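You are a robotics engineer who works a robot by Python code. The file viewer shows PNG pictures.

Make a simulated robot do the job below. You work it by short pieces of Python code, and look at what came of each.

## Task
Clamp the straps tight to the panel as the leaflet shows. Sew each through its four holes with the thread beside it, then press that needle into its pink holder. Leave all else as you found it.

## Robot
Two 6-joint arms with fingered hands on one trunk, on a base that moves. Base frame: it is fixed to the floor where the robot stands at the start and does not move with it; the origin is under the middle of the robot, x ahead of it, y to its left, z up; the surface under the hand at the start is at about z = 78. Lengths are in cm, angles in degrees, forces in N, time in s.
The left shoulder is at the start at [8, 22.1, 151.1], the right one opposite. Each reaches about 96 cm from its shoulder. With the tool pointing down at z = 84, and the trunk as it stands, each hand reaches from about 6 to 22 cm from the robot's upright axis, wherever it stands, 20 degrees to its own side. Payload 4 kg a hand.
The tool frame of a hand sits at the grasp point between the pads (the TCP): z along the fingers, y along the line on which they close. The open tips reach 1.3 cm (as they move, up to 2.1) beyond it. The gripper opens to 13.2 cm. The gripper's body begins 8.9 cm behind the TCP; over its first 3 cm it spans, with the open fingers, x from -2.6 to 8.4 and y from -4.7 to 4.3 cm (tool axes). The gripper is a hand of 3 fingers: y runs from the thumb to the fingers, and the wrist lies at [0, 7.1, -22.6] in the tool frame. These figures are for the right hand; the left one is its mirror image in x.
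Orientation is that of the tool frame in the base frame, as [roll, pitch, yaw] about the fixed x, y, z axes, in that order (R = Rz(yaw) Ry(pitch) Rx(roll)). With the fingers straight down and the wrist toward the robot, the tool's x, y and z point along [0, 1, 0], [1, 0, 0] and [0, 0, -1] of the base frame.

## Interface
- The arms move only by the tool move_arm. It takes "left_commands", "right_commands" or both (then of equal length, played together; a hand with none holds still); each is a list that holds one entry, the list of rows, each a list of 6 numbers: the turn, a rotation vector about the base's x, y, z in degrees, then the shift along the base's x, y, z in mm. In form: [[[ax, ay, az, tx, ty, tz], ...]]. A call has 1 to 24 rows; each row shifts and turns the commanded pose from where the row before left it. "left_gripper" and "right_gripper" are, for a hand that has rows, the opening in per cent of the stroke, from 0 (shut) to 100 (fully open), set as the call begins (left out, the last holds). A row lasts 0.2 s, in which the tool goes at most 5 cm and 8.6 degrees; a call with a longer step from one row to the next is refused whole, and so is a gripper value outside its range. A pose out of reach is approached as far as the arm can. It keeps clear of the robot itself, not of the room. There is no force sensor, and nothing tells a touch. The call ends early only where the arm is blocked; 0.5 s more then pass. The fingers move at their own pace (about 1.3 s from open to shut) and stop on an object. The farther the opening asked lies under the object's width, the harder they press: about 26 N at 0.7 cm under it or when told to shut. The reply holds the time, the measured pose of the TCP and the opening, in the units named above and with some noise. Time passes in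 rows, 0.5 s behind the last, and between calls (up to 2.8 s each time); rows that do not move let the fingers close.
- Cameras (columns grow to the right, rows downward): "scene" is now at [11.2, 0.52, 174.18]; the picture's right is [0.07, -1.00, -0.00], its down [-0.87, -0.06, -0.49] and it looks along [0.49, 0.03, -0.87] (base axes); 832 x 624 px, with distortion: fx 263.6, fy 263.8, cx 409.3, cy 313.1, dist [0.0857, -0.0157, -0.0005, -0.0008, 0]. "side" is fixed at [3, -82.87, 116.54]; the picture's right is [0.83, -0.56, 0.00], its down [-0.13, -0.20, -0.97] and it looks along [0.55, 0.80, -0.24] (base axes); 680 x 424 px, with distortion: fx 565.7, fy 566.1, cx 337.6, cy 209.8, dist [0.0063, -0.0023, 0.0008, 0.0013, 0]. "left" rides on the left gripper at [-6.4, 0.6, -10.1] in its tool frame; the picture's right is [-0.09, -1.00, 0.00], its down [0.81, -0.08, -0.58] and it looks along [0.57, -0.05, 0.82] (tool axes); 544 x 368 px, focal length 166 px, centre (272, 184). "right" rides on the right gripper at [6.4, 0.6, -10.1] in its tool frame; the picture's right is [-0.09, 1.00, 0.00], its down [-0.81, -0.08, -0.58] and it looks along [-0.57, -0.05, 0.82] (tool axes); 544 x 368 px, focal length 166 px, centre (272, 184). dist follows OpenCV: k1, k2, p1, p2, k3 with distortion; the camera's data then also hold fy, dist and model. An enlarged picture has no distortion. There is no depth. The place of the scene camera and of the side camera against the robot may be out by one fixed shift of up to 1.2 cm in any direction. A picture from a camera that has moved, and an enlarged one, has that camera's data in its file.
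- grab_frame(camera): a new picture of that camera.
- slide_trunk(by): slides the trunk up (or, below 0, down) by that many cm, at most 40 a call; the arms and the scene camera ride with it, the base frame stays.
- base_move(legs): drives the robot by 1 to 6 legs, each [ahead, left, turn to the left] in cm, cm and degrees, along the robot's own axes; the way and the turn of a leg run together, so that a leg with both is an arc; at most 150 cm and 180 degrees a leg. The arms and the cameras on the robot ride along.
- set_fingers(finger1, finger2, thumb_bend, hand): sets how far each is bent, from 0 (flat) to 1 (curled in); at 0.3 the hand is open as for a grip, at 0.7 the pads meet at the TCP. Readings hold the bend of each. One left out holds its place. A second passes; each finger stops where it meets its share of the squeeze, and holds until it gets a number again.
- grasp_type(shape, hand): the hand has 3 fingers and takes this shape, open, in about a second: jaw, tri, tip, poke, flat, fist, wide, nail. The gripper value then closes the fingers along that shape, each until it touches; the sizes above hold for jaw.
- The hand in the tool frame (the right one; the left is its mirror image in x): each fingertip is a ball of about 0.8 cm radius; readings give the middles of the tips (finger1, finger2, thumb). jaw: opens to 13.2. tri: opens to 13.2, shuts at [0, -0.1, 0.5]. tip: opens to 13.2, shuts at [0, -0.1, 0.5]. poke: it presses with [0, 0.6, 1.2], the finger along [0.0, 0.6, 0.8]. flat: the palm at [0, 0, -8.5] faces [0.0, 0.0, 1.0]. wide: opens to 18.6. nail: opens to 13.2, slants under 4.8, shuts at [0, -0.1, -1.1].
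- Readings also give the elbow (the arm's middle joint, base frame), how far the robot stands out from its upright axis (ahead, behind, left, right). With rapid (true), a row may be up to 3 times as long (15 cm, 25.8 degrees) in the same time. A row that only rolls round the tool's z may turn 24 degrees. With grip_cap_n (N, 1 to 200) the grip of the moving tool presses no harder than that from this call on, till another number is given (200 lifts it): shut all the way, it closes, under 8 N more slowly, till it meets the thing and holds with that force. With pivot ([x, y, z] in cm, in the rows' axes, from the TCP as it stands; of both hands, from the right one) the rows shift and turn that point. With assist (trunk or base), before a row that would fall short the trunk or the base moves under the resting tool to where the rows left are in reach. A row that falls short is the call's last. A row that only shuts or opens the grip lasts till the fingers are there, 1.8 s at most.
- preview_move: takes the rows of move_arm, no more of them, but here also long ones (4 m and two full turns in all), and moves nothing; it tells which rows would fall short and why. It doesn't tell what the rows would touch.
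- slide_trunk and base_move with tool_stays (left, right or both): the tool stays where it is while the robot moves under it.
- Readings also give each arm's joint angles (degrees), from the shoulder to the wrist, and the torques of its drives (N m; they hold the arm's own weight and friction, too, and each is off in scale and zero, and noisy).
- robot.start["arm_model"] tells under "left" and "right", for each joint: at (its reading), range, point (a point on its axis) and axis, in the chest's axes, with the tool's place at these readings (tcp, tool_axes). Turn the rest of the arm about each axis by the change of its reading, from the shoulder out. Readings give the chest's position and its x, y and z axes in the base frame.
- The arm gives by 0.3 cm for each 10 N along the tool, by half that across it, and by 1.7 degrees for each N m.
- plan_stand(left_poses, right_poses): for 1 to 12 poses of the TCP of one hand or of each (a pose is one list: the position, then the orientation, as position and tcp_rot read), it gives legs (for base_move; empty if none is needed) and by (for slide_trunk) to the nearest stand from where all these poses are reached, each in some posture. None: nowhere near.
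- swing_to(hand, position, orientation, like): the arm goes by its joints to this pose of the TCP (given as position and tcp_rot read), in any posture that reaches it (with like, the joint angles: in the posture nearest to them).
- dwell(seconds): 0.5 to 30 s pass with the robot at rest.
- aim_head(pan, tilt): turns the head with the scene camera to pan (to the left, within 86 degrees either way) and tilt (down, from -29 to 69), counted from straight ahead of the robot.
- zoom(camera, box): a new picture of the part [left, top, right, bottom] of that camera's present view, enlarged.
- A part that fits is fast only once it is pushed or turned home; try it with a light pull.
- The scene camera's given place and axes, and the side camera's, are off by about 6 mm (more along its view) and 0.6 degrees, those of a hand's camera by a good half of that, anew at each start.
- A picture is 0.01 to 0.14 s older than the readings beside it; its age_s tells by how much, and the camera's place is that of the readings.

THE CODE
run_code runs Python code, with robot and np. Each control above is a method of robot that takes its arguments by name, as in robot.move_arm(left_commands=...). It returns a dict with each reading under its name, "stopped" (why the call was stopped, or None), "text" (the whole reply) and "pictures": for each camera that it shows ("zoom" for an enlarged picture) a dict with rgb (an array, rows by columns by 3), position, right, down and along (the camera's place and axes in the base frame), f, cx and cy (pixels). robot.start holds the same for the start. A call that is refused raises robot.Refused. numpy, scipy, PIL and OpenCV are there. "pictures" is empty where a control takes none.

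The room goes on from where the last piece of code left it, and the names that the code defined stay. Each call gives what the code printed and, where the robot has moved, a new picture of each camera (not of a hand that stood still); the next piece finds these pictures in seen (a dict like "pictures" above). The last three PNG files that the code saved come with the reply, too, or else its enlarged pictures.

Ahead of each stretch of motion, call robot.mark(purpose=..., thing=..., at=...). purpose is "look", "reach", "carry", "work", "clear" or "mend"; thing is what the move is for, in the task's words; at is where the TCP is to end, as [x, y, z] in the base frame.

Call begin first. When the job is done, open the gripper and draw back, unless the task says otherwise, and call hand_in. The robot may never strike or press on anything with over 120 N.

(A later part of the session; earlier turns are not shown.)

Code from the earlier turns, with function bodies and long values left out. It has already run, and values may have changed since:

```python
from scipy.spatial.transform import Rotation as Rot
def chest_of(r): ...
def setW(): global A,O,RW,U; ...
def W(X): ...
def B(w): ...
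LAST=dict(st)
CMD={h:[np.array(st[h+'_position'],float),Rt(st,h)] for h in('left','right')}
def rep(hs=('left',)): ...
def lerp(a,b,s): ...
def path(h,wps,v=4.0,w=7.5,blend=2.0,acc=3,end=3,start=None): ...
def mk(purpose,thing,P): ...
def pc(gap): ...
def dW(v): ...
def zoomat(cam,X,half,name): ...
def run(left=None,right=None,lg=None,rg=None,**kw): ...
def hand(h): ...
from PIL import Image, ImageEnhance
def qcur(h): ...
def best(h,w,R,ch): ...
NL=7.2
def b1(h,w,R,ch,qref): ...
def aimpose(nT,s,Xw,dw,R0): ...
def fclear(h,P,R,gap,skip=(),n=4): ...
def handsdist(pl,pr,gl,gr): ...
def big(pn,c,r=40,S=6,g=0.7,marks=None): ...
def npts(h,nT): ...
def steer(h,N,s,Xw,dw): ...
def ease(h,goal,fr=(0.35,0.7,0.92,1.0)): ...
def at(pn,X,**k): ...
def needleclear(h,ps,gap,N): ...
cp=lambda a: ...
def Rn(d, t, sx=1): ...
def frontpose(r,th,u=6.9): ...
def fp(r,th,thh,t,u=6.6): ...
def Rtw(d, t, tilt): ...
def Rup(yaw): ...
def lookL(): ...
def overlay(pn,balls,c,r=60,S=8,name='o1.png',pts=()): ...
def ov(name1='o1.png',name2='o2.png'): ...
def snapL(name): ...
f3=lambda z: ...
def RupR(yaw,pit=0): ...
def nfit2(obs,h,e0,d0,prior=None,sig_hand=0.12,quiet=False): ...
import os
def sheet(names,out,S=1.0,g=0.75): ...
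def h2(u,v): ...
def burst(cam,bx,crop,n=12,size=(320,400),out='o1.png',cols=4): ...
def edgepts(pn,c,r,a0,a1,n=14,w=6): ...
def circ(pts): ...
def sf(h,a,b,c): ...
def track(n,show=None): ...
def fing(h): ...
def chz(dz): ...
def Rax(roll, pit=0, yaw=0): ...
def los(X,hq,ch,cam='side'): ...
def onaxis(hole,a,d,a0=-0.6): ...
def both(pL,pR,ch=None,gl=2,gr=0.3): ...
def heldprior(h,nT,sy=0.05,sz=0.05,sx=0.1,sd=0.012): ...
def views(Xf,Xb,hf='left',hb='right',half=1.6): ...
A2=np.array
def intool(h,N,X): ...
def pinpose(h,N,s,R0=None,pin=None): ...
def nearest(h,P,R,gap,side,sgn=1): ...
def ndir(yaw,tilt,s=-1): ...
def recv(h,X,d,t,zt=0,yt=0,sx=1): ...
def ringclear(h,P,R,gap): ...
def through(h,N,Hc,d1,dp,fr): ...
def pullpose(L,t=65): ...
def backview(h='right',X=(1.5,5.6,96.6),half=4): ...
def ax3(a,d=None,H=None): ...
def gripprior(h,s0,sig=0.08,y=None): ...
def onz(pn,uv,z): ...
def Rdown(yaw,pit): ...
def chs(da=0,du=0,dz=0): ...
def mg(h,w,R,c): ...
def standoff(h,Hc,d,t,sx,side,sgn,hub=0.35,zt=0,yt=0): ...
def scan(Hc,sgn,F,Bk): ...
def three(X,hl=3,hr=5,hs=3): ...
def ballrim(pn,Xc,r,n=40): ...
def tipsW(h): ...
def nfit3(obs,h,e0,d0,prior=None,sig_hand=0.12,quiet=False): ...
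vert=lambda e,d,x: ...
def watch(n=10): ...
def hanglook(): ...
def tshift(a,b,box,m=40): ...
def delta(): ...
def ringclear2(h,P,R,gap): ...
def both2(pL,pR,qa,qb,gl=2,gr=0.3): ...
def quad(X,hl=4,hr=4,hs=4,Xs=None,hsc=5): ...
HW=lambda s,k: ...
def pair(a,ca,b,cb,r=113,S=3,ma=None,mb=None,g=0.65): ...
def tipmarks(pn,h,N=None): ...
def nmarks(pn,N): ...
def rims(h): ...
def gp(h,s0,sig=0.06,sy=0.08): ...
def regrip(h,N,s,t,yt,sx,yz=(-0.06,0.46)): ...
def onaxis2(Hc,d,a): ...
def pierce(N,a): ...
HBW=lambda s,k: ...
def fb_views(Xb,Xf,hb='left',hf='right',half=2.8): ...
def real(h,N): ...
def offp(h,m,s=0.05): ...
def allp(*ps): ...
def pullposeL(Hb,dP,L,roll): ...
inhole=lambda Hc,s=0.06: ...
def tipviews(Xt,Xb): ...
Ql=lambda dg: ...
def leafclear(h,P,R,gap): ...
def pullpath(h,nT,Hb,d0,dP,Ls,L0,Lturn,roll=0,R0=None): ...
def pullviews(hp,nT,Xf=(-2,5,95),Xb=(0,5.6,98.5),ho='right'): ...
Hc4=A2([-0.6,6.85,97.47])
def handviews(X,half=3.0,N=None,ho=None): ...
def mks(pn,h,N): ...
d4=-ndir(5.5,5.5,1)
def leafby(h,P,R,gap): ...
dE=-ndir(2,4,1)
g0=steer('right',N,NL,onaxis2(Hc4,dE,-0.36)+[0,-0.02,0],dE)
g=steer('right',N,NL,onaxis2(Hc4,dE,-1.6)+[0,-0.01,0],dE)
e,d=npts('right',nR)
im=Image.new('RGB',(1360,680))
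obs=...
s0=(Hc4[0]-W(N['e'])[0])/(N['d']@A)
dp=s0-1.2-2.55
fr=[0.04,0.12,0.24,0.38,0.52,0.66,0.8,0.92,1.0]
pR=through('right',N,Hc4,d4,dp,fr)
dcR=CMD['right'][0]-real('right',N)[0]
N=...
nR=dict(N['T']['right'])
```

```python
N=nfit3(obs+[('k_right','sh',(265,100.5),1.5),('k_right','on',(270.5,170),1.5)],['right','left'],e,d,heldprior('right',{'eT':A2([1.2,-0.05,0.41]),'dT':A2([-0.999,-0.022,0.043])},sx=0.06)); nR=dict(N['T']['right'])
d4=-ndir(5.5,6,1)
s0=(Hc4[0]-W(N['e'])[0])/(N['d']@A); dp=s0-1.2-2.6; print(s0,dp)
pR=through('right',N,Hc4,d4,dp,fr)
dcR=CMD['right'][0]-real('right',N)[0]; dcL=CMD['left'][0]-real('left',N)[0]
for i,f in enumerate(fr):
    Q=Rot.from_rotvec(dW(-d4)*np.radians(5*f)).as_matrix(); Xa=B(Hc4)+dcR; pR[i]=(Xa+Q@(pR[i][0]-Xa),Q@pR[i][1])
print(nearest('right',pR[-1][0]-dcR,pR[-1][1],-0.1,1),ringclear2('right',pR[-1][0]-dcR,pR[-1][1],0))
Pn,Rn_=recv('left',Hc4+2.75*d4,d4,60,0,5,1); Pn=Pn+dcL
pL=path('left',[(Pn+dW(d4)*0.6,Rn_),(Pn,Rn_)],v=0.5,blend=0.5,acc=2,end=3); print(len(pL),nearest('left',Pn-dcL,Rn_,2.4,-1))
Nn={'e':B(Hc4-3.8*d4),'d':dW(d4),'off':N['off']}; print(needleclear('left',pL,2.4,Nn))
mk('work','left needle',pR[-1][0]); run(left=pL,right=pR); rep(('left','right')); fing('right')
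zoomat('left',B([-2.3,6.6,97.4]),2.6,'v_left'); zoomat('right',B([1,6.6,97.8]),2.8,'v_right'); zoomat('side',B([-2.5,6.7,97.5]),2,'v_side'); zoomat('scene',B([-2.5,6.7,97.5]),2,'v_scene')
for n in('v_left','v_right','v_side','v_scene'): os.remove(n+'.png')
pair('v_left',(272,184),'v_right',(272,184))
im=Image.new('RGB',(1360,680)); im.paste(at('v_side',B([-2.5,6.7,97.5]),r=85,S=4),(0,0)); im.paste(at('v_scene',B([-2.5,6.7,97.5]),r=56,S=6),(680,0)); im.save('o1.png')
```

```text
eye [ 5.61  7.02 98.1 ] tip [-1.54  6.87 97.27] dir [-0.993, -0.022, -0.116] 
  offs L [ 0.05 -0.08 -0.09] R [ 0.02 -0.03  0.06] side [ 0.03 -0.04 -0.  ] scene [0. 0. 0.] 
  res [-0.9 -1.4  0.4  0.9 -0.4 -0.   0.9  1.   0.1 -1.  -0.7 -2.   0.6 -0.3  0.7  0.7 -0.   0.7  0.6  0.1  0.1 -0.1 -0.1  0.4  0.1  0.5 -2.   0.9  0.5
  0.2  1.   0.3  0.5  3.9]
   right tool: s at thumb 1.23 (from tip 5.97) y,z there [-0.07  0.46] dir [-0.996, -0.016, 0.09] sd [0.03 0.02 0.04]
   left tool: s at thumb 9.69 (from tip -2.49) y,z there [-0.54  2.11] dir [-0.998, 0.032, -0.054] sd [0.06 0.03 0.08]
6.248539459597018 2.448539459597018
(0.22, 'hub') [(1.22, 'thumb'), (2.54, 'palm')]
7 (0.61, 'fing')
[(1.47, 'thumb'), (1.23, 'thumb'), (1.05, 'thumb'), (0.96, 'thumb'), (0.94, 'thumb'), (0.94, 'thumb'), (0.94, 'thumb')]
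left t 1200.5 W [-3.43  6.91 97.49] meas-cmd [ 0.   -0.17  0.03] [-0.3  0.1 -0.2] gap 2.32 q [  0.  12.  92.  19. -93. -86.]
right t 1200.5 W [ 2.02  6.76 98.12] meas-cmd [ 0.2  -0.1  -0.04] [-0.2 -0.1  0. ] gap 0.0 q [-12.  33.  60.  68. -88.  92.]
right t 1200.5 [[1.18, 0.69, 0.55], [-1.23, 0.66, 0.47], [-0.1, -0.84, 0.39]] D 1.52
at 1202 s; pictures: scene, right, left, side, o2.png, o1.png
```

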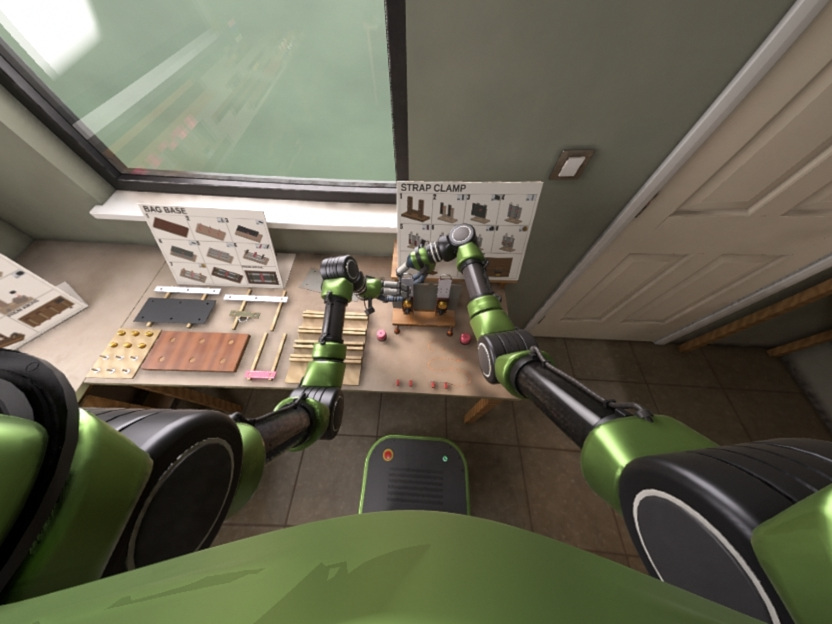

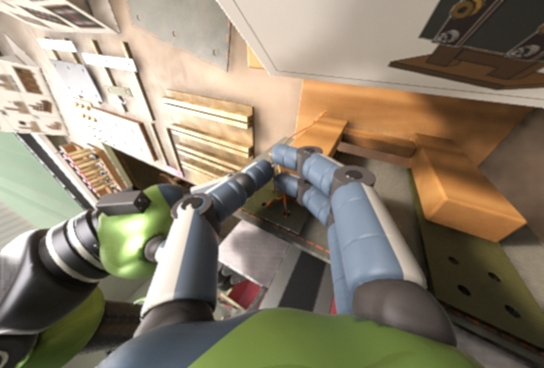

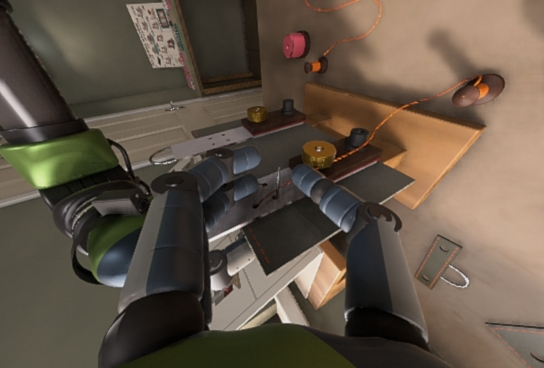

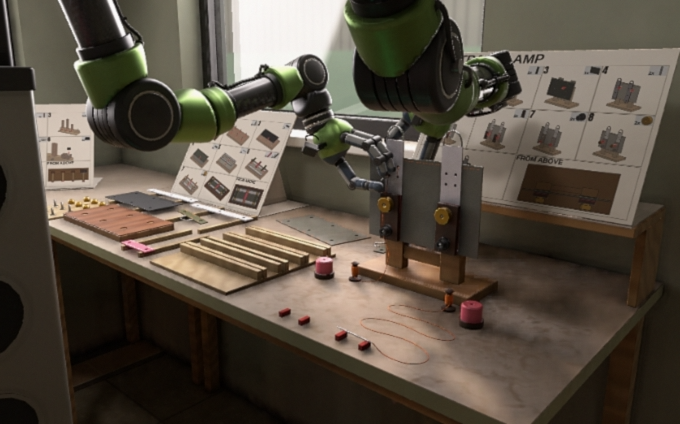

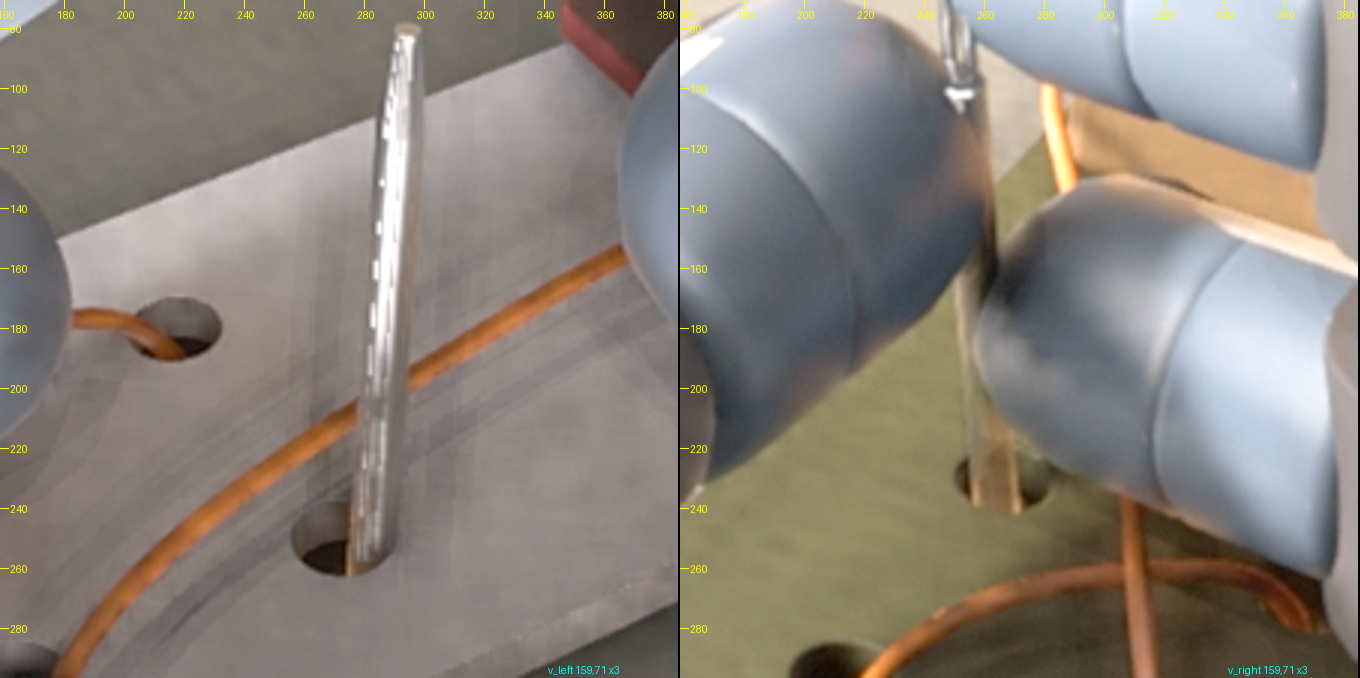

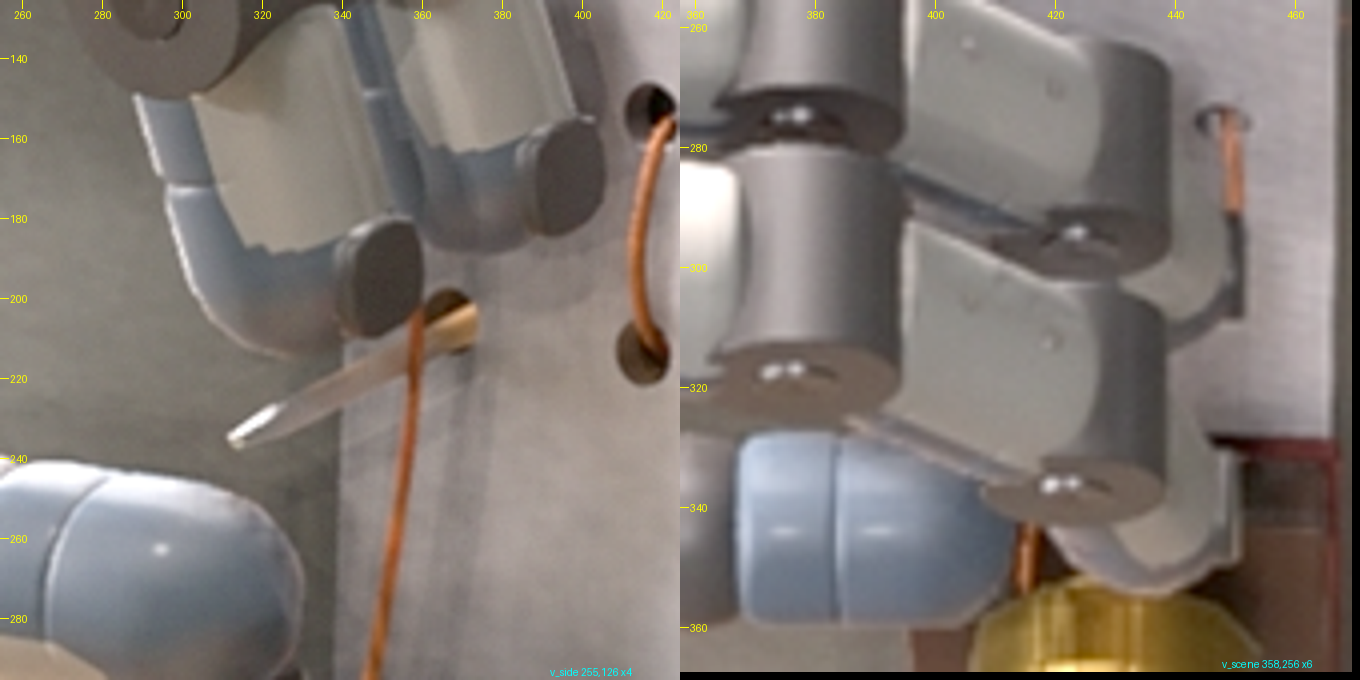

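```python
e,d=npts('right',nR); fc,fb,th=rims('left')
obs=[('v_left','tip',(294.5,80.5),1.5),('v_left','on',(285.5,215),1.2),('v_left','on',(291,130),1.2),('v_left',HW('L','lo'),(272.5,249.7),1),('v_left',HW('L','li'),(217,179.8),1),
 ('v_side','tip',(312,236.3),0.7),('v_side','on',(345,218.3),0.6),('v_side',HW('L','lo'),(366.7,205.3),0.6),('v_side',HW('L','li'),(415,213.7),0.5),('v_side',HW('L','ui'),(417.2,152.5),0.5),
 ('v_right','sh',(252,101.5),2),('v_right','on',(263.5,228),1.2),('v_right',HBW('L','lo'),(265.5,230.5),1.2)]
obs+=[('v_side',fc,p,1.0) for p in((303,202),(312,211),(326,214.3))]+[('v_side',fb,p,1.0) for p in((364,186),(376,188.3))]+[('v_side',th,p,1.0) for p in((330,272),(325,256),(314,247))]
N=nfit3(obs,['right','left'],e,d,heldprior('right',nR,sx=0.06,sd=0.025)); print(pierce(N,-0.2),pierce(N,-1.0))
print(nearest('right',*real('right',N),-0.1,1),nearest('left',*real('left',N),0,-1))
at('v_side',B([-2.5,6.7,97.5]),r=85,S=4,marks=mks('v_side','left',N)[:3]+nmarks('v_side',N)).save('o1.png')
```

```text
eye [ 3.23  7.05 97.91] tip [-3.89  6.6  96.94] dir [-0.989, -0.062, -0.135] 
  offs L [ 0.09  0.02 -0.03] R [ 0.07 -0.02 -0.02] side [ 0.03 -0.04 -0.05] scene [0. 0. 0.] 
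  res [ 1.2 -1.4  1.2 -0.5  0.2  0.1  1.3  0.1  0.5 -1.8  0.9  0.6 -2.  -0.1 -1.8 -0.   2.5  0.6 -1.1 -1.3  1.   0.6  0.1  0.3 -0.2 -2.  -0.6  0.2  1.
  0.7 -0.  -0.1  0.2  0.2 -0.6  1.8]
   right tool: s at thumb 1.22 (from tip 5.98) y,z there [-0.06  0.41] dir [-0.99, -0.031, 0.135] sd [0.03 0.02 0.04]
   left tool: s at thumb 6.59 (from tip 0.61) y,z there [-0.2   0.49] dir [-0.999, 0.044, -0.01] sd [0.02 0.01 0.02]
[-0.2   6.83 97.44] [-1.    6.78 97.33]
(0.3, 'hub') (0.43, 'fing')
at 1202 s; pictures: o1.png
```

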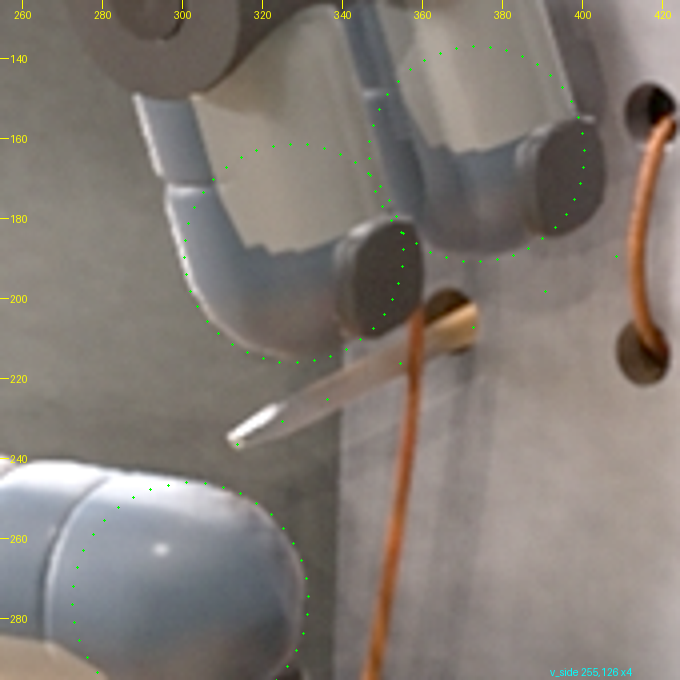

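```python
nR=dict(N['T']['right']); d4=-ndir(5.5,7.7,1); dcR=CMD['right'][0]-real('right',N)[0]; dcL=CMD['left'][0]-real('left',N)[0]
Hq=Hc4+[0,-0.02,-0.02]
pR=through('right',N,Hq,d4,0.37,[0.3,0.6,0.85,1.0])
s0=(Hc4[0]-W(N['e'])[0])/(N['d']@A); tipN=Hq+d4*(NL-s0+0.37); Nn={'e':B(tipN-NL*d4),'d':dW(d4),'off':N['off']}
print('R',nearest('right',pR[-1][0]-dcR,pR[-1][1],-0.1,1),ringclear2('right',pR[-1][0]-dcR,pR[-1][1],0))
for yt in(4,5,6):
    Pg,Rg=regrip('left',Nn,NL-1.42,60,yt,1,yz=(-0.06,0.48)); print(yt,[nearest('left',Pg-dcL,Rg,g,-1) for g in(0,1.6)],fclear('left',Pg-dcL,Rg,1.6),W(Pg))
```

```text
R (0.01, 'fing') [(0.9, 'thumb'), (2.55, 'palm')]
4 [(-0.02, 'fing'), (0.09, 'fing')] [(-0.1, 'sL', 'fing'), (0.2, 'pan', 'fing'), (0.5, 'gL', 'fing'), (0.7, 'redL', 'thumb')] [-2.98  7.11 97.46]
5 [(-0.0, 'fing'), (0.12, 'fing')] [(-0.0, 'sL', 'fing'), (0.3, 'pan', 'fing'), (0.6, 'gL', 'fing'), (0.7, 'redL', 'thumb')] [-2.98  7.11 97.46]
6 [(0.02, 'fing'), (0.15, 'fing')] [(0.0, 'sL', 'fing'), (0.3, 'pan', 'fing'), (0.6, 'gL', 'fing'), (0.7, 'redL', 'thumb')] [-2.98  7.11 97.46]
at 1202 s; pictures: none, as the robot has not moved
```

```python
Pg,Rg=regrip('left',Nn,NL-1.38,60,5,1,yz=(-0.06,0.48))
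mk('reach','left needle',Pg)
run(left=ease('left',(Pg,Rg)),right=pR,lg=pc(1.6)); rep(('left','right')); fing('right')
def frontviews(Xf,Xb,hf='left',hb='right'):
    zoomat(hf,B(Xf),2.6,'v_'+hf); zoomat(hb,B(Xb),2.8,'v_'+hb); zoomat('side',B(Xf),2,'v_side'); zoomat('scene',B(Xf),2,'v_scene')
    for n in('v_left','v_right','v_side','v_scene'): os.remove(n+'.png')
    pair('v_left',(272,184),'v_right',(272,184))
    im=Image.new('RGB',(1360,680)); im.paste(at('v_side',B(Xf),r=68,S=5),(0,0)); im.paste(at('v_scene',B(Xf),r=56,S=6),(680,0)); im.save('o1.png')
frontviews([-2.7,6.6,97.3],[1,6.6,97.8])
```

```text
left t 1203.5 W [-2.9  7.  97.5] meas-cmd [ 0.13 -0.11  0.05] [ 0.1 -0.   0.3] gap 1.75 q [  0.  12.  93.  18. -91. -86.]
right t 1203.5 W [ 1.52  7.13 98.19] meas-cmd [0.07 0.19 0.02] [-0.1 -0.1 -0. ] gap 0.0 q [-12.  34.  59.  68. -89.  92.]
right t 1203.5 [[1.18, 0.69, 0.55], [-1.23, 0.66, 0.47], [0.02, -0.8, 0.35]] D 1.48
at 1204 s; pictures: scene, right, left, side, o2.png, o1.png
```

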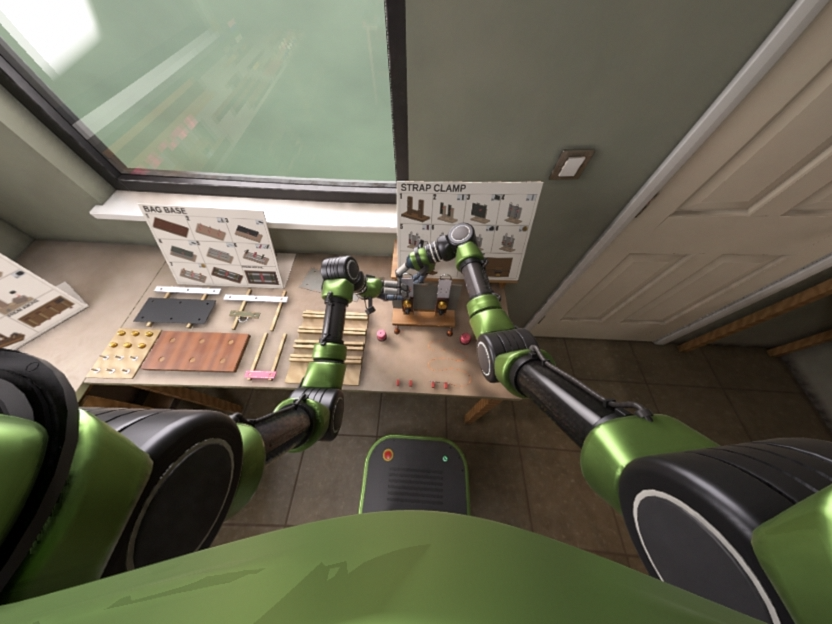

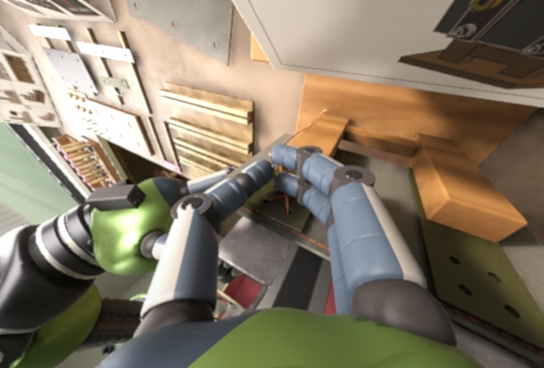

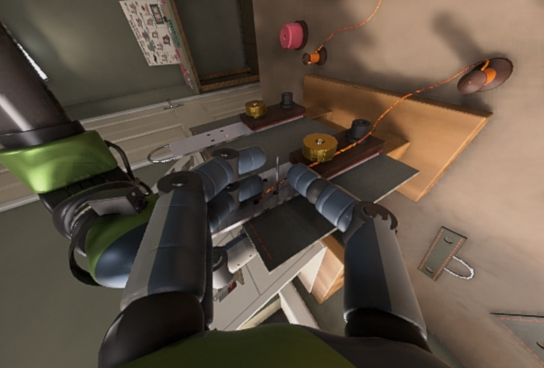

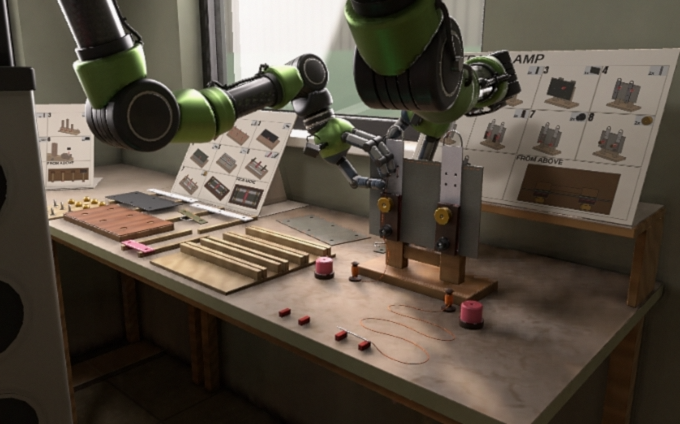

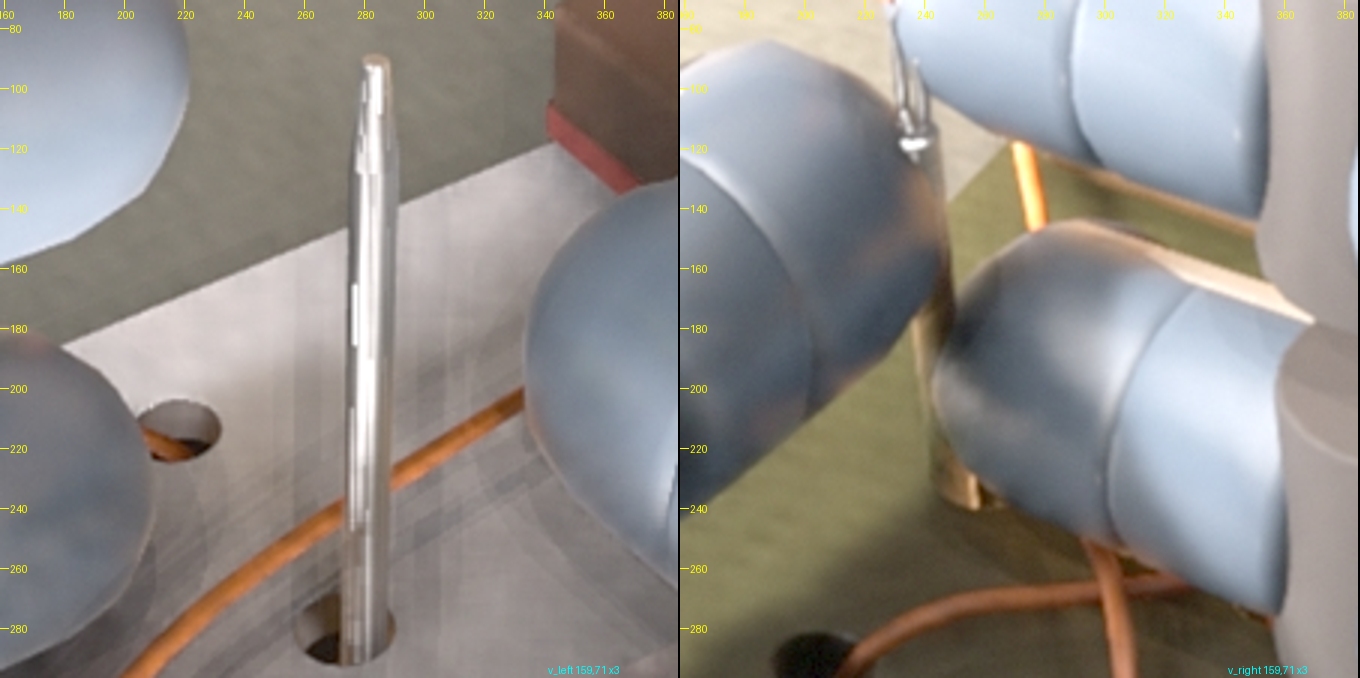

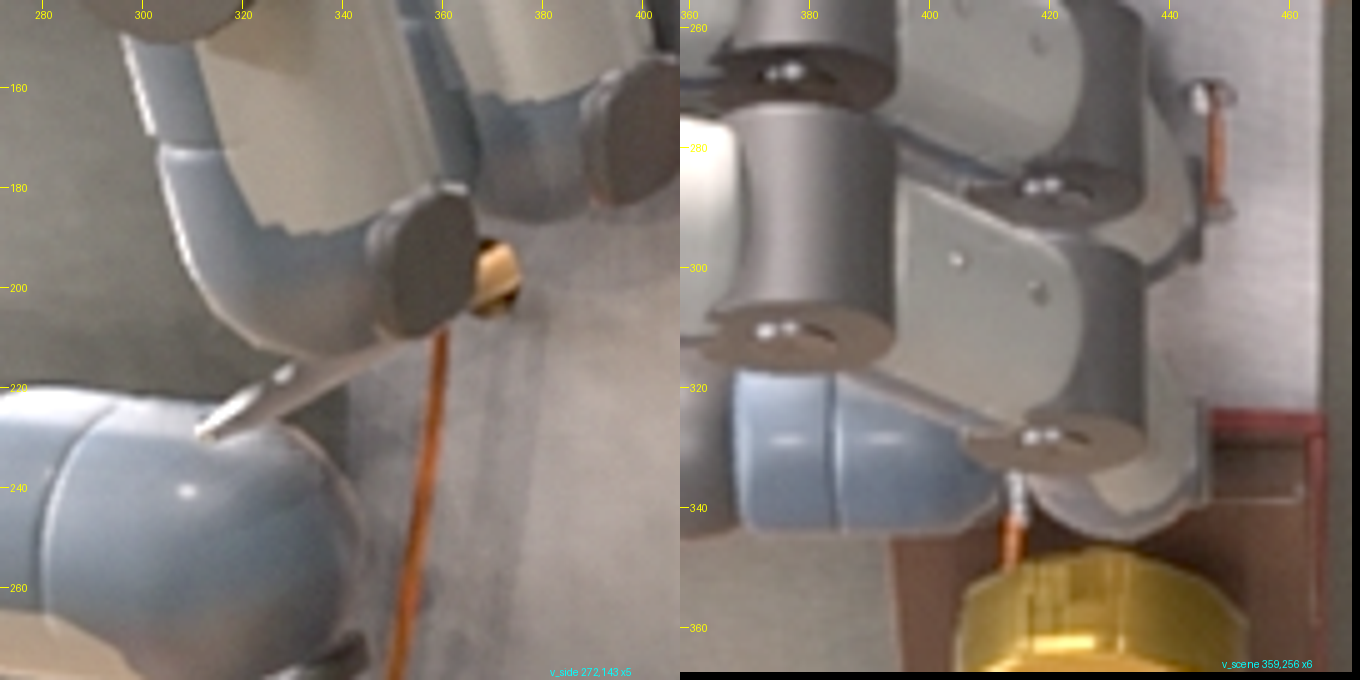

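```python
e,d=npts('right',nR); fc,fb,th=rims('left')
obs=[('v_left','tip',(284,91),1.5),('v_left','on',(280.3,250),1.2),('v_left','on',(283,130),1.2),('v_left',HW('L','lo'),(273.3,280),1),('v_left',HW('L','li'),(217.3,213.7),1),
 ('v_side','tip',(311.3,229),0.7),('v_side','on',(335,215.7),0.6),('v_side',HW('L','lo'),(369.2,198.3),0.8),
 ('v_scene','tip',(414.7,341.5),1.0),('v_scene','on',(414.7,336),0.5),('v_scene',HW('L','ui'),(447,271.3),0.6),('v_scene',HW('L','li'),(447,290.5),0.6),
 ('v_right','sh',(237,118),2),('v_right','on',(250,230),1.5)]
obs+=[('v_side',fc,p,1.0) for p in((309,196),(317,207.5),(326,212.5))]+[('v_side',fb,p,1.0) for p in((370,185.3),(380,187))]+[('v_side',th,p,1.0) for p in((344,250),(339.5,238),(330,228.5))]
obs+=[('v_scene',fc,p,0.7) for p in((419,338.5),(425,343.3),(433,345.3))]+[('v_scene',th,p,0.7) for p in((410,340),(404,343.8))]
N=nfit3(obs,['right','left'],e,d,heldprior('right',nR,sx=0.08,sd=0.025)); print(pierce(N,-0.2),pierce(N,-1.0))
print(nearest('right',*real('right',N),-0.1,1),nearest('left',*real('left',N),0,-1))
```

```text
eye [ 2.91  7.37 98.  ] tip [-4.17  6.52 96.99] dir [-0.983, -0.118, -0.14] 
  offs L [ 0.02 -0.07 -0.04] R [0.14 0.01 0.02] side [ 0.01 -0.02  0.  ] scene [ 0.15 -0.01  0.13] 
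  res [ 0.   0.2  0.2 -0.1 -0.4  0.   0.8 -0.3 -0.1  0.1 -0.   0.4 -0.4  0.4  0.8 -0.   0.1 -0.1  0.1 -0.5  0.3 -0.4 -0.7  0.4  0.  -0.3  0.6  0.6 -0.5
  0.4  1.6 -0.2 -0.5  0.5  0.   0.  -0.2  0.8 -0.4 -0.1  1.  -0.3]
   right tool: s at thumb 1.21 (from tip 5.99) y,z there [-0.05  0.4 ] dir [-0.992, -0.005, 0.129] sd [0.04 0.02 0.05]
   left tool: s at thumb 5.81 (from tip 1.39) y,z there [-0.1   0.42] dir [-0.996, 0.093, 0.016] sd [0.02 0.01 0.02]
[-0.2   6.99 97.56] [-1.    6.9  97.44]
(0.08, 'hub') (-0.04, 'fing')
at 1204 s; pictures: none, as the robot has not moved
```

```python
P,R=CMD['left']; h0=hand('left')[0]
run(left=[(P+R@[-0.02,-0.04,-0.075],R)]); mv=R.T@(hand('left')[0]-h0); print(mv.round(2))
zoomat('side',B([-2.7,6.6,97.3]),2,'v_side'); os.remove('v_side.png'); at('v_side',B([-2.7,6.6,97.3]),r=68,S=5).save('o1.png')
if 0.445<0.42-mv[2]<0.53:
    run(left=[tuple(CMD['left'])],lg=0,grip_cap_n=5); fing('left'); fing('right'); rep(('left','right'))
    frontviews([-2.7,6.6,97.3],[1,6.6,97.8])
```

```text
[-0.02  0.    0.  ]
at 1204 s; pictures: scene, side, o1.png
```

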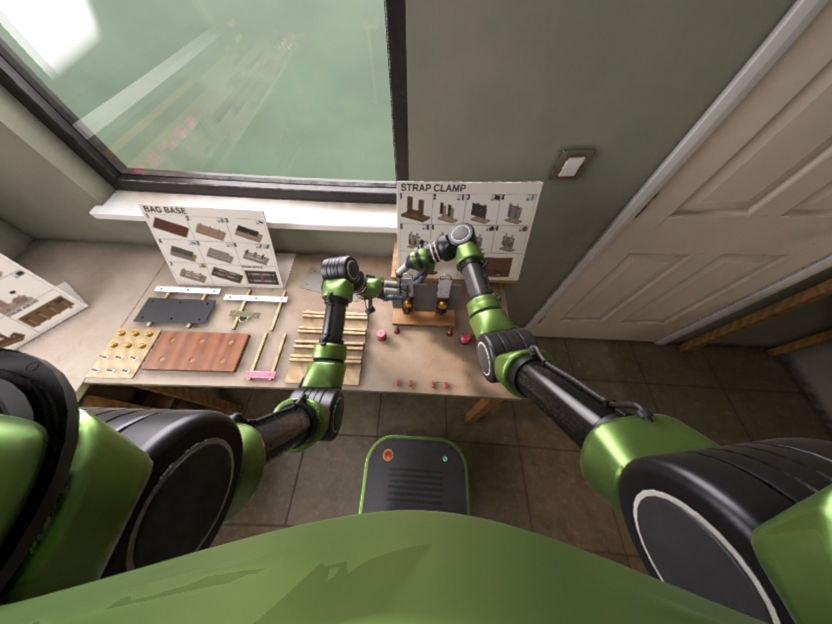

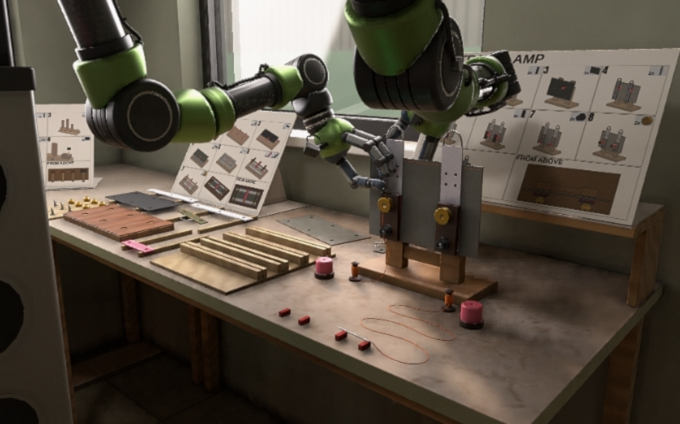

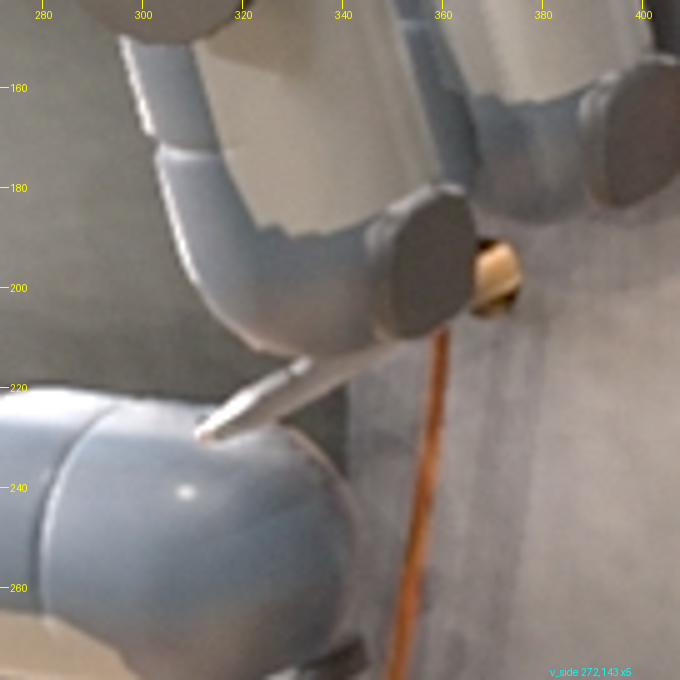

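```python
run(left=[(P+R@[-0.02,-0.10,-0.065],R)]); mv=R.T@(hand('left')[0]-h0); print(mv.round(2))
zoomat('side',B([-2.7,6.6,97.3]),2,'v_side'); os.remove('v_side.png'); at('v_side',B([-2.7,6.6,97.3]),r=68,S=5).save('o3.png')
if 0.445<0.42-mv[2]<0.53:
    run(left=[tuple(CMD['left'])],lg=0,grip_cap_n=5); fing('left'); fing('right'); rep(('left','right'))
    frontviews([-2.7,6.6,97.3],[1,6.6,97.8])
```

```text
[-0.12 -0.14 -0.05]
left t 1205.6 [[-1.2, 0.58, 0.51], [1.13, 0.55, 0.52], [-0.05, -0.91, 0.36]] D 1.48
right t 1205.6 [[1.18, 0.65, 0.48], [-1.2, 0.8, 0.52], [0.02, -0.8, 0.35]] D 1.53
left t 1205.6 W [-3.02  7.16 97.37] meas-cmd [ 0.02 -0.05 -0.03] [0.  0.2 0.2] gap 0.0 q [  0.  11.  93.  18. -91. -86.]
right t 1205.6 W [ 1.51  7.13 98.2 ] meas-cmd [0.06 0.19 0.03] [-0.1 -0.2 -0.1] gap 0.0 q [-12.  34.  59.  68. -89.  92.]
at 1206 s; pictures: scene, left, side, o3.png, o2.png, o1.png
```

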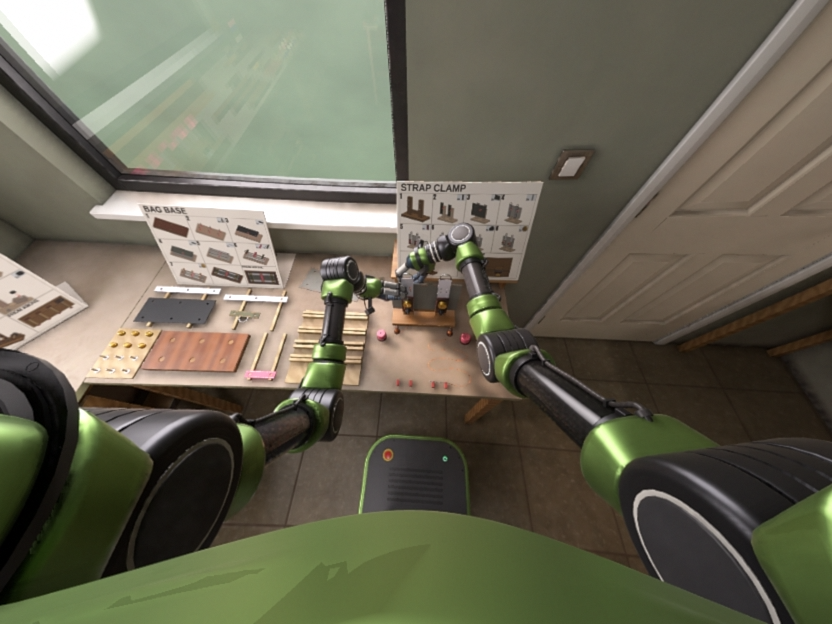

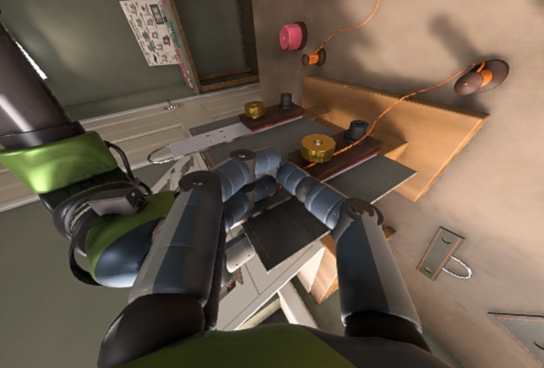

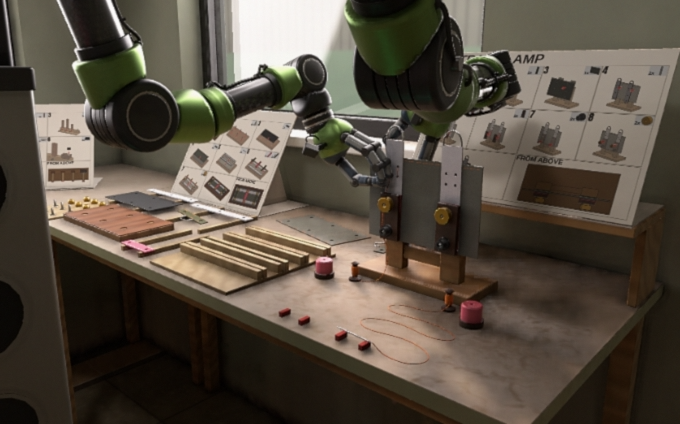

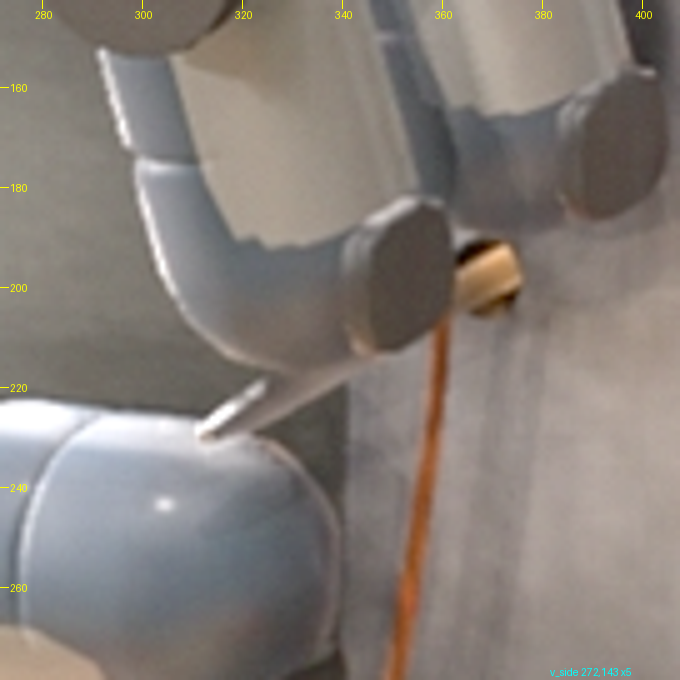

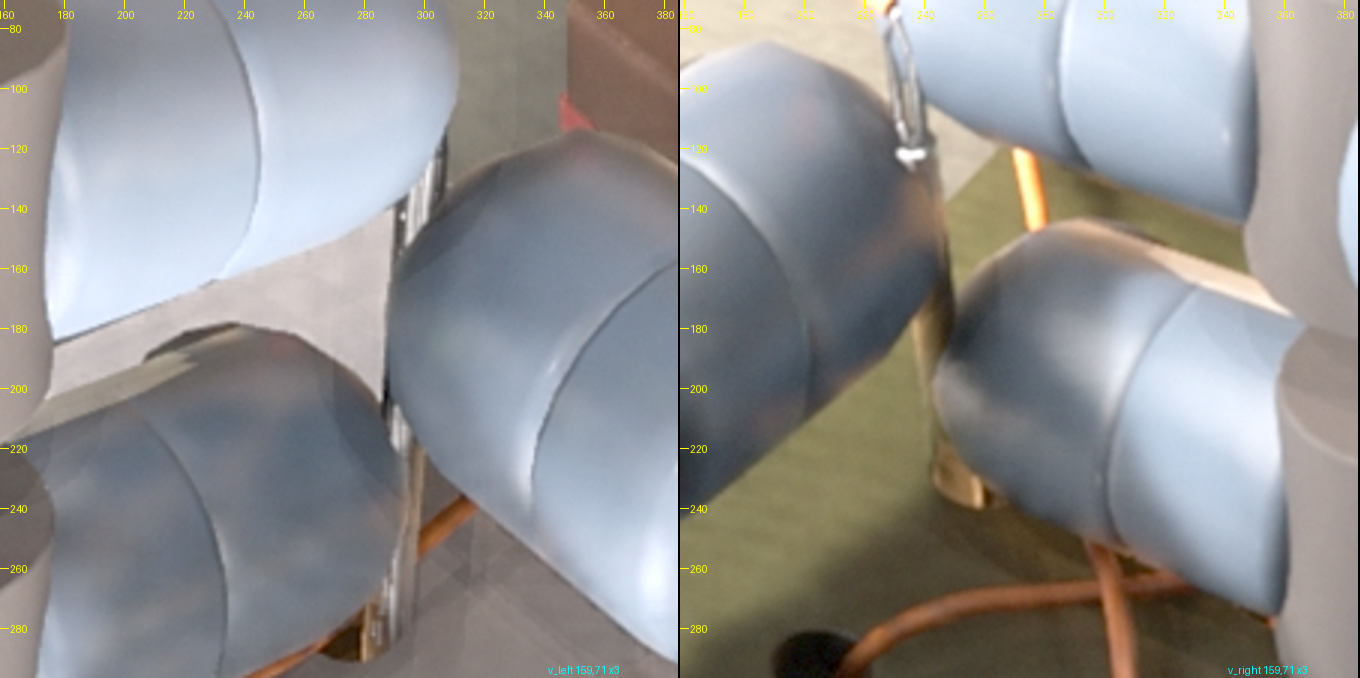

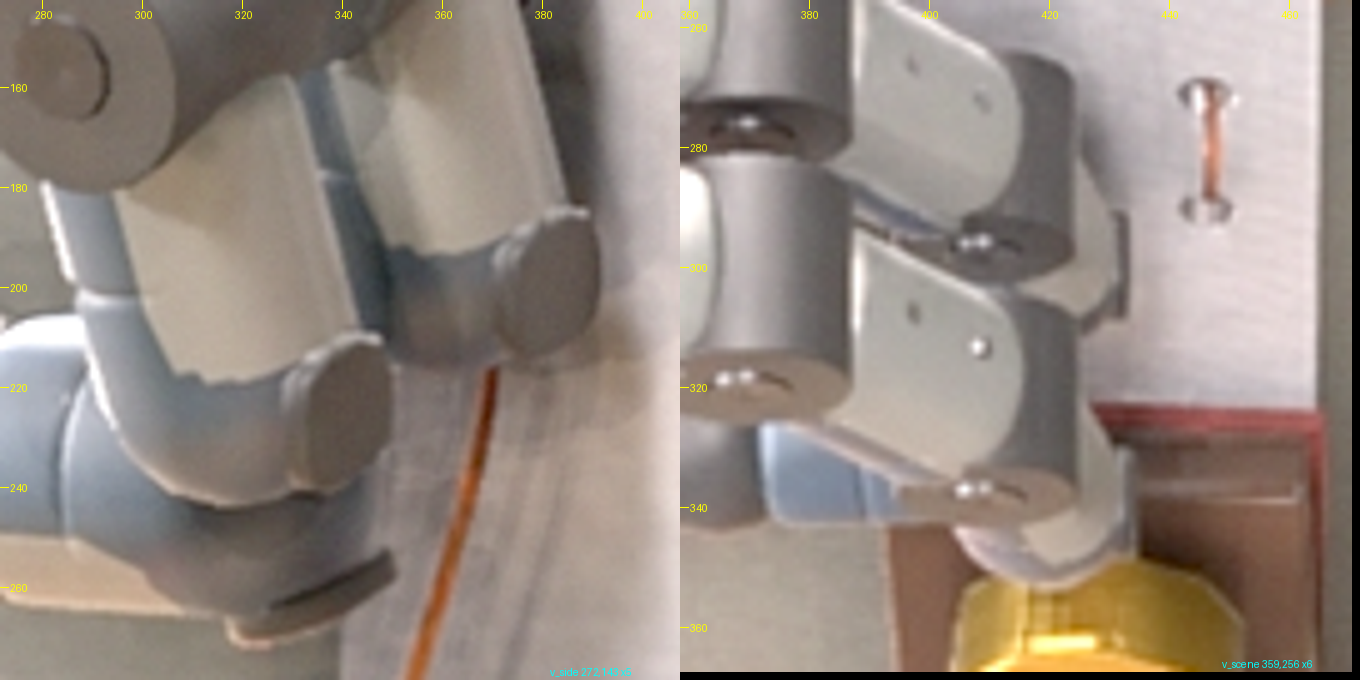

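```python
Pr,Rr=real('left',N); N['e']=N['e']+0.04*N['d']
nL={'eT':Rr.T@(N['e']-Pr),'dT':Rr.T@N['d']}; print(nL, nL['eT']+5.9*nL['dT'])
ch=chest_of(LAST)
# hand-over candidates
for eye,dd_ in(((-12,6,98),ndir(-3,0)),((-12,8,99),ndir(10,5)),((-13,9,100),ndir(15,10))):
    eye=A2(eye,float); Pl,Rl=aimpose(nL,0,eye,dd_,RW@Rn(-dd_,60,1)); print(eye,'L',b1('left',W(Pl),Rl,ch,qcur('left')))
    for t in(-25,-35,-45):
        Pq,Rq=recv('right',eye+1.25*dd_,dd_,t,0,0,1); print('   ',t,b1('right',W(Pq),Rq,ch,qcur('right')),handsdist((Pl,Rl),(Pq,Rq),0,1.6),fclear('right',Pq,Rq,1.6,n=2))
# pull end
for yw,tl in((-6,-10),(10,0),(25,0),(35,0),(35,-12),(45,-10)):
    dd_=ndir(yw,tl); print(yw,tl,(Hc4+32*dd_).round(1),[(t,b1('right',W(recv('right',Hc4+33.3*dd_,dd_,t,0,0,1)[0]),recv('right',Hc4+33.3*dd_,dd_,t,0,0,1)[1],ch,qcur('right'))) for t in(-35,-60,-85)])
# holder
for yw in(0,20,40,60,80,100):
    z=A2([np.cos(np.radians(yw)),np.sin(np.radians(yw)),0]); x=A2([0,0,1.]); R_=RW@A2([x,np.cross(z,x),z]).T
    print('holder',yw,best('right',A2([-9.25,15.5,85.5])-0.46*z,R_,ch),fclear('right',B(A2([-9.25,15.5,85.3])-0.46*z),R_,0,n=3))
```

```text
{'eT': array([ 5.89, -0.49,  0.38]), 'dT': array([-1.  ,  0.09,  0.02])} [0.01 0.05 0.49]
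[-12.   6.  98.] L (11, [-1, -5, 113, 20, -104, -85])
    -25 (28, [-16, 8, 100, 62, -87, 111]) (np.float64(1.3), 'fing', 'fing') [(4.7, 'sL', 'cam'), (5.0, 'sR', 'cam')]
    -35 (30, [-12, 6, 96, 73, -85, 104]) (np.float64(1.4), 'fing', 'fing') [(3.6, 'sR', 'cam'), (5.5, 'sL', 'cam')]
    -45 (30, [-9, 5, 91, 84, -85, 97]) (np.float64(1.4), 'fing', 'fing') [(3.1, 'sR', 'cam'), (5.7, 'pan', 'cam')]
[-12.   8.  99.] L None
    -25 (39, [-19, 6, 104, 57, -76, 125]) (np.float64(1.3), 'fing', 'fing') [(4.9, 'sL', 'cam'), (5.8, 'sR', 'cam')]
    -35 (44, [-16, 3, 102, 68, -71, 117]) (np.float64(1.4), 'fing', 'fing') [(4.9, 'sR', 'cam'), (5.8, 'sL', 'cam')]
    -45 (46, [-13, 0, 99, 81, -69, 107]) (np.float64(1.4), 'fing', 'fing') [(4.7, 'sR', 'cam'), (7.0, 'sL', 'cam')]
[-13.   9. 100.] L None
    -25 (37, [-21, 5, 106, 54, -73, 135]) (np.float64(1.3), 'fing', 'fing') [(5.6, 'sL', 'cam'), (6.7, 'sR', 'cam')]
    -35 (42, [-18, 1, 105, 65, -67, 126]) (np.float64(1.4), 'fing', 'fing') [(6.1, 'sR', 'cam'), (6.5, 'sL', 'cam')]
    -45 (44, [-16, -2, 103, 78, -62, 116]) (np.float64(1.4), 'fing', 'fing') [(6.0, 'sR', 'cam'), (7.7, 'sL', 'cam')]
-6 -10 [-31.9   3.6  91.9] [(-35, (31, [-17, -27, 116, 75, -77, 82])), (-60, (19, [-4, -22, 96, 99, -96, 65])), (-85, (1, [-4, -11, 68, 117, -114, 54]))]
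10 0 [-32.1  12.4  97.5] [(-35, (23, [-43, -24, 124, 56, -44, 122])), (-60, (37, [-35, -28, 110, 111, -48, 70])), (-85, (21, [-35, -22, 88, 143, -73, 43]))]
25 0 [-29.6  20.4  97.5] [(-35, (2, [-60, -14, 116, 10, -28, 170])), (-60, (5, [-59, -20, 105, 159, -16, 21])), (-85, None)]
35 0 [-26.8  25.2  97.5] [(-35, (5, [-66, -4, 107, 159, 30, 21])), (-60, (36, [-67, -11, 98, 43, 18, 136])), (-85, (6, [-67, -6, 74, 12, 57, 166]))]
35 -12 [-26.2  24.8  90.8] [(-35, (31, [-69, -4, 95, 133, 23, 37])), (-60, (28, [-68, -8, 83, 24, 27, 144])), (-85, (7, [-64, 1, 53, 1, 70, 165]))]
45 -10 [-22.9  29.1  91.9] [(-35, (36, [-71, 7, 85, 121, 32, 52])), (-60, (36, [-71, 2, 74, 47, 34, 123])), (-85, (18, [-69, 12, 41, 14, 73, 154]))]
holder 0 [(33, [-55, 14, 35, 23, 43, 73]), (7, [-55, 14, 35, -157, -43, -107])] [(1.5, 'table', 'box'), (1.6, 'holdL', 'hub'), (2.9, 'rack', 'palm')]
holder 20 [(12, [-42, 7, 45, 152, -41, -68]), (43, [-42, 7, 45, -28, 41, 112])] [(1.3, 'table', 'wrist'), (1.6, 'holdL', 'hub'), (2.4, 'spoolL', 'hub')]
holder 40 [(38, [-29, 11, 40, 117, -61, -46]), (38, [-29, 11, 40, -63, 61, 134])] [(1.3, 'table', 'wrist'), (1.6, 'holdL', 'hub'), (1.9, 'spoolL', 'hub')]
holder 60 None [(1.3, 'table', 'wrist'), (1.4, 'spoolL', 'hub'), (1.6, 'holdL', 'hub')]
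holder 80 None [(-2.5, 'capR', 'wrist'), (-2.3, 'spoolR', 'wrist'), (-2.1, 'flR', 'wrist')]
holder 100 None [(-6.0, 'postR', 'wrist'), (-4.2, 'gR', 'wrist'), (-4.2, 'pan', 'wrist')]
at 1206 s; pictures: none, as the robot has not moved
```

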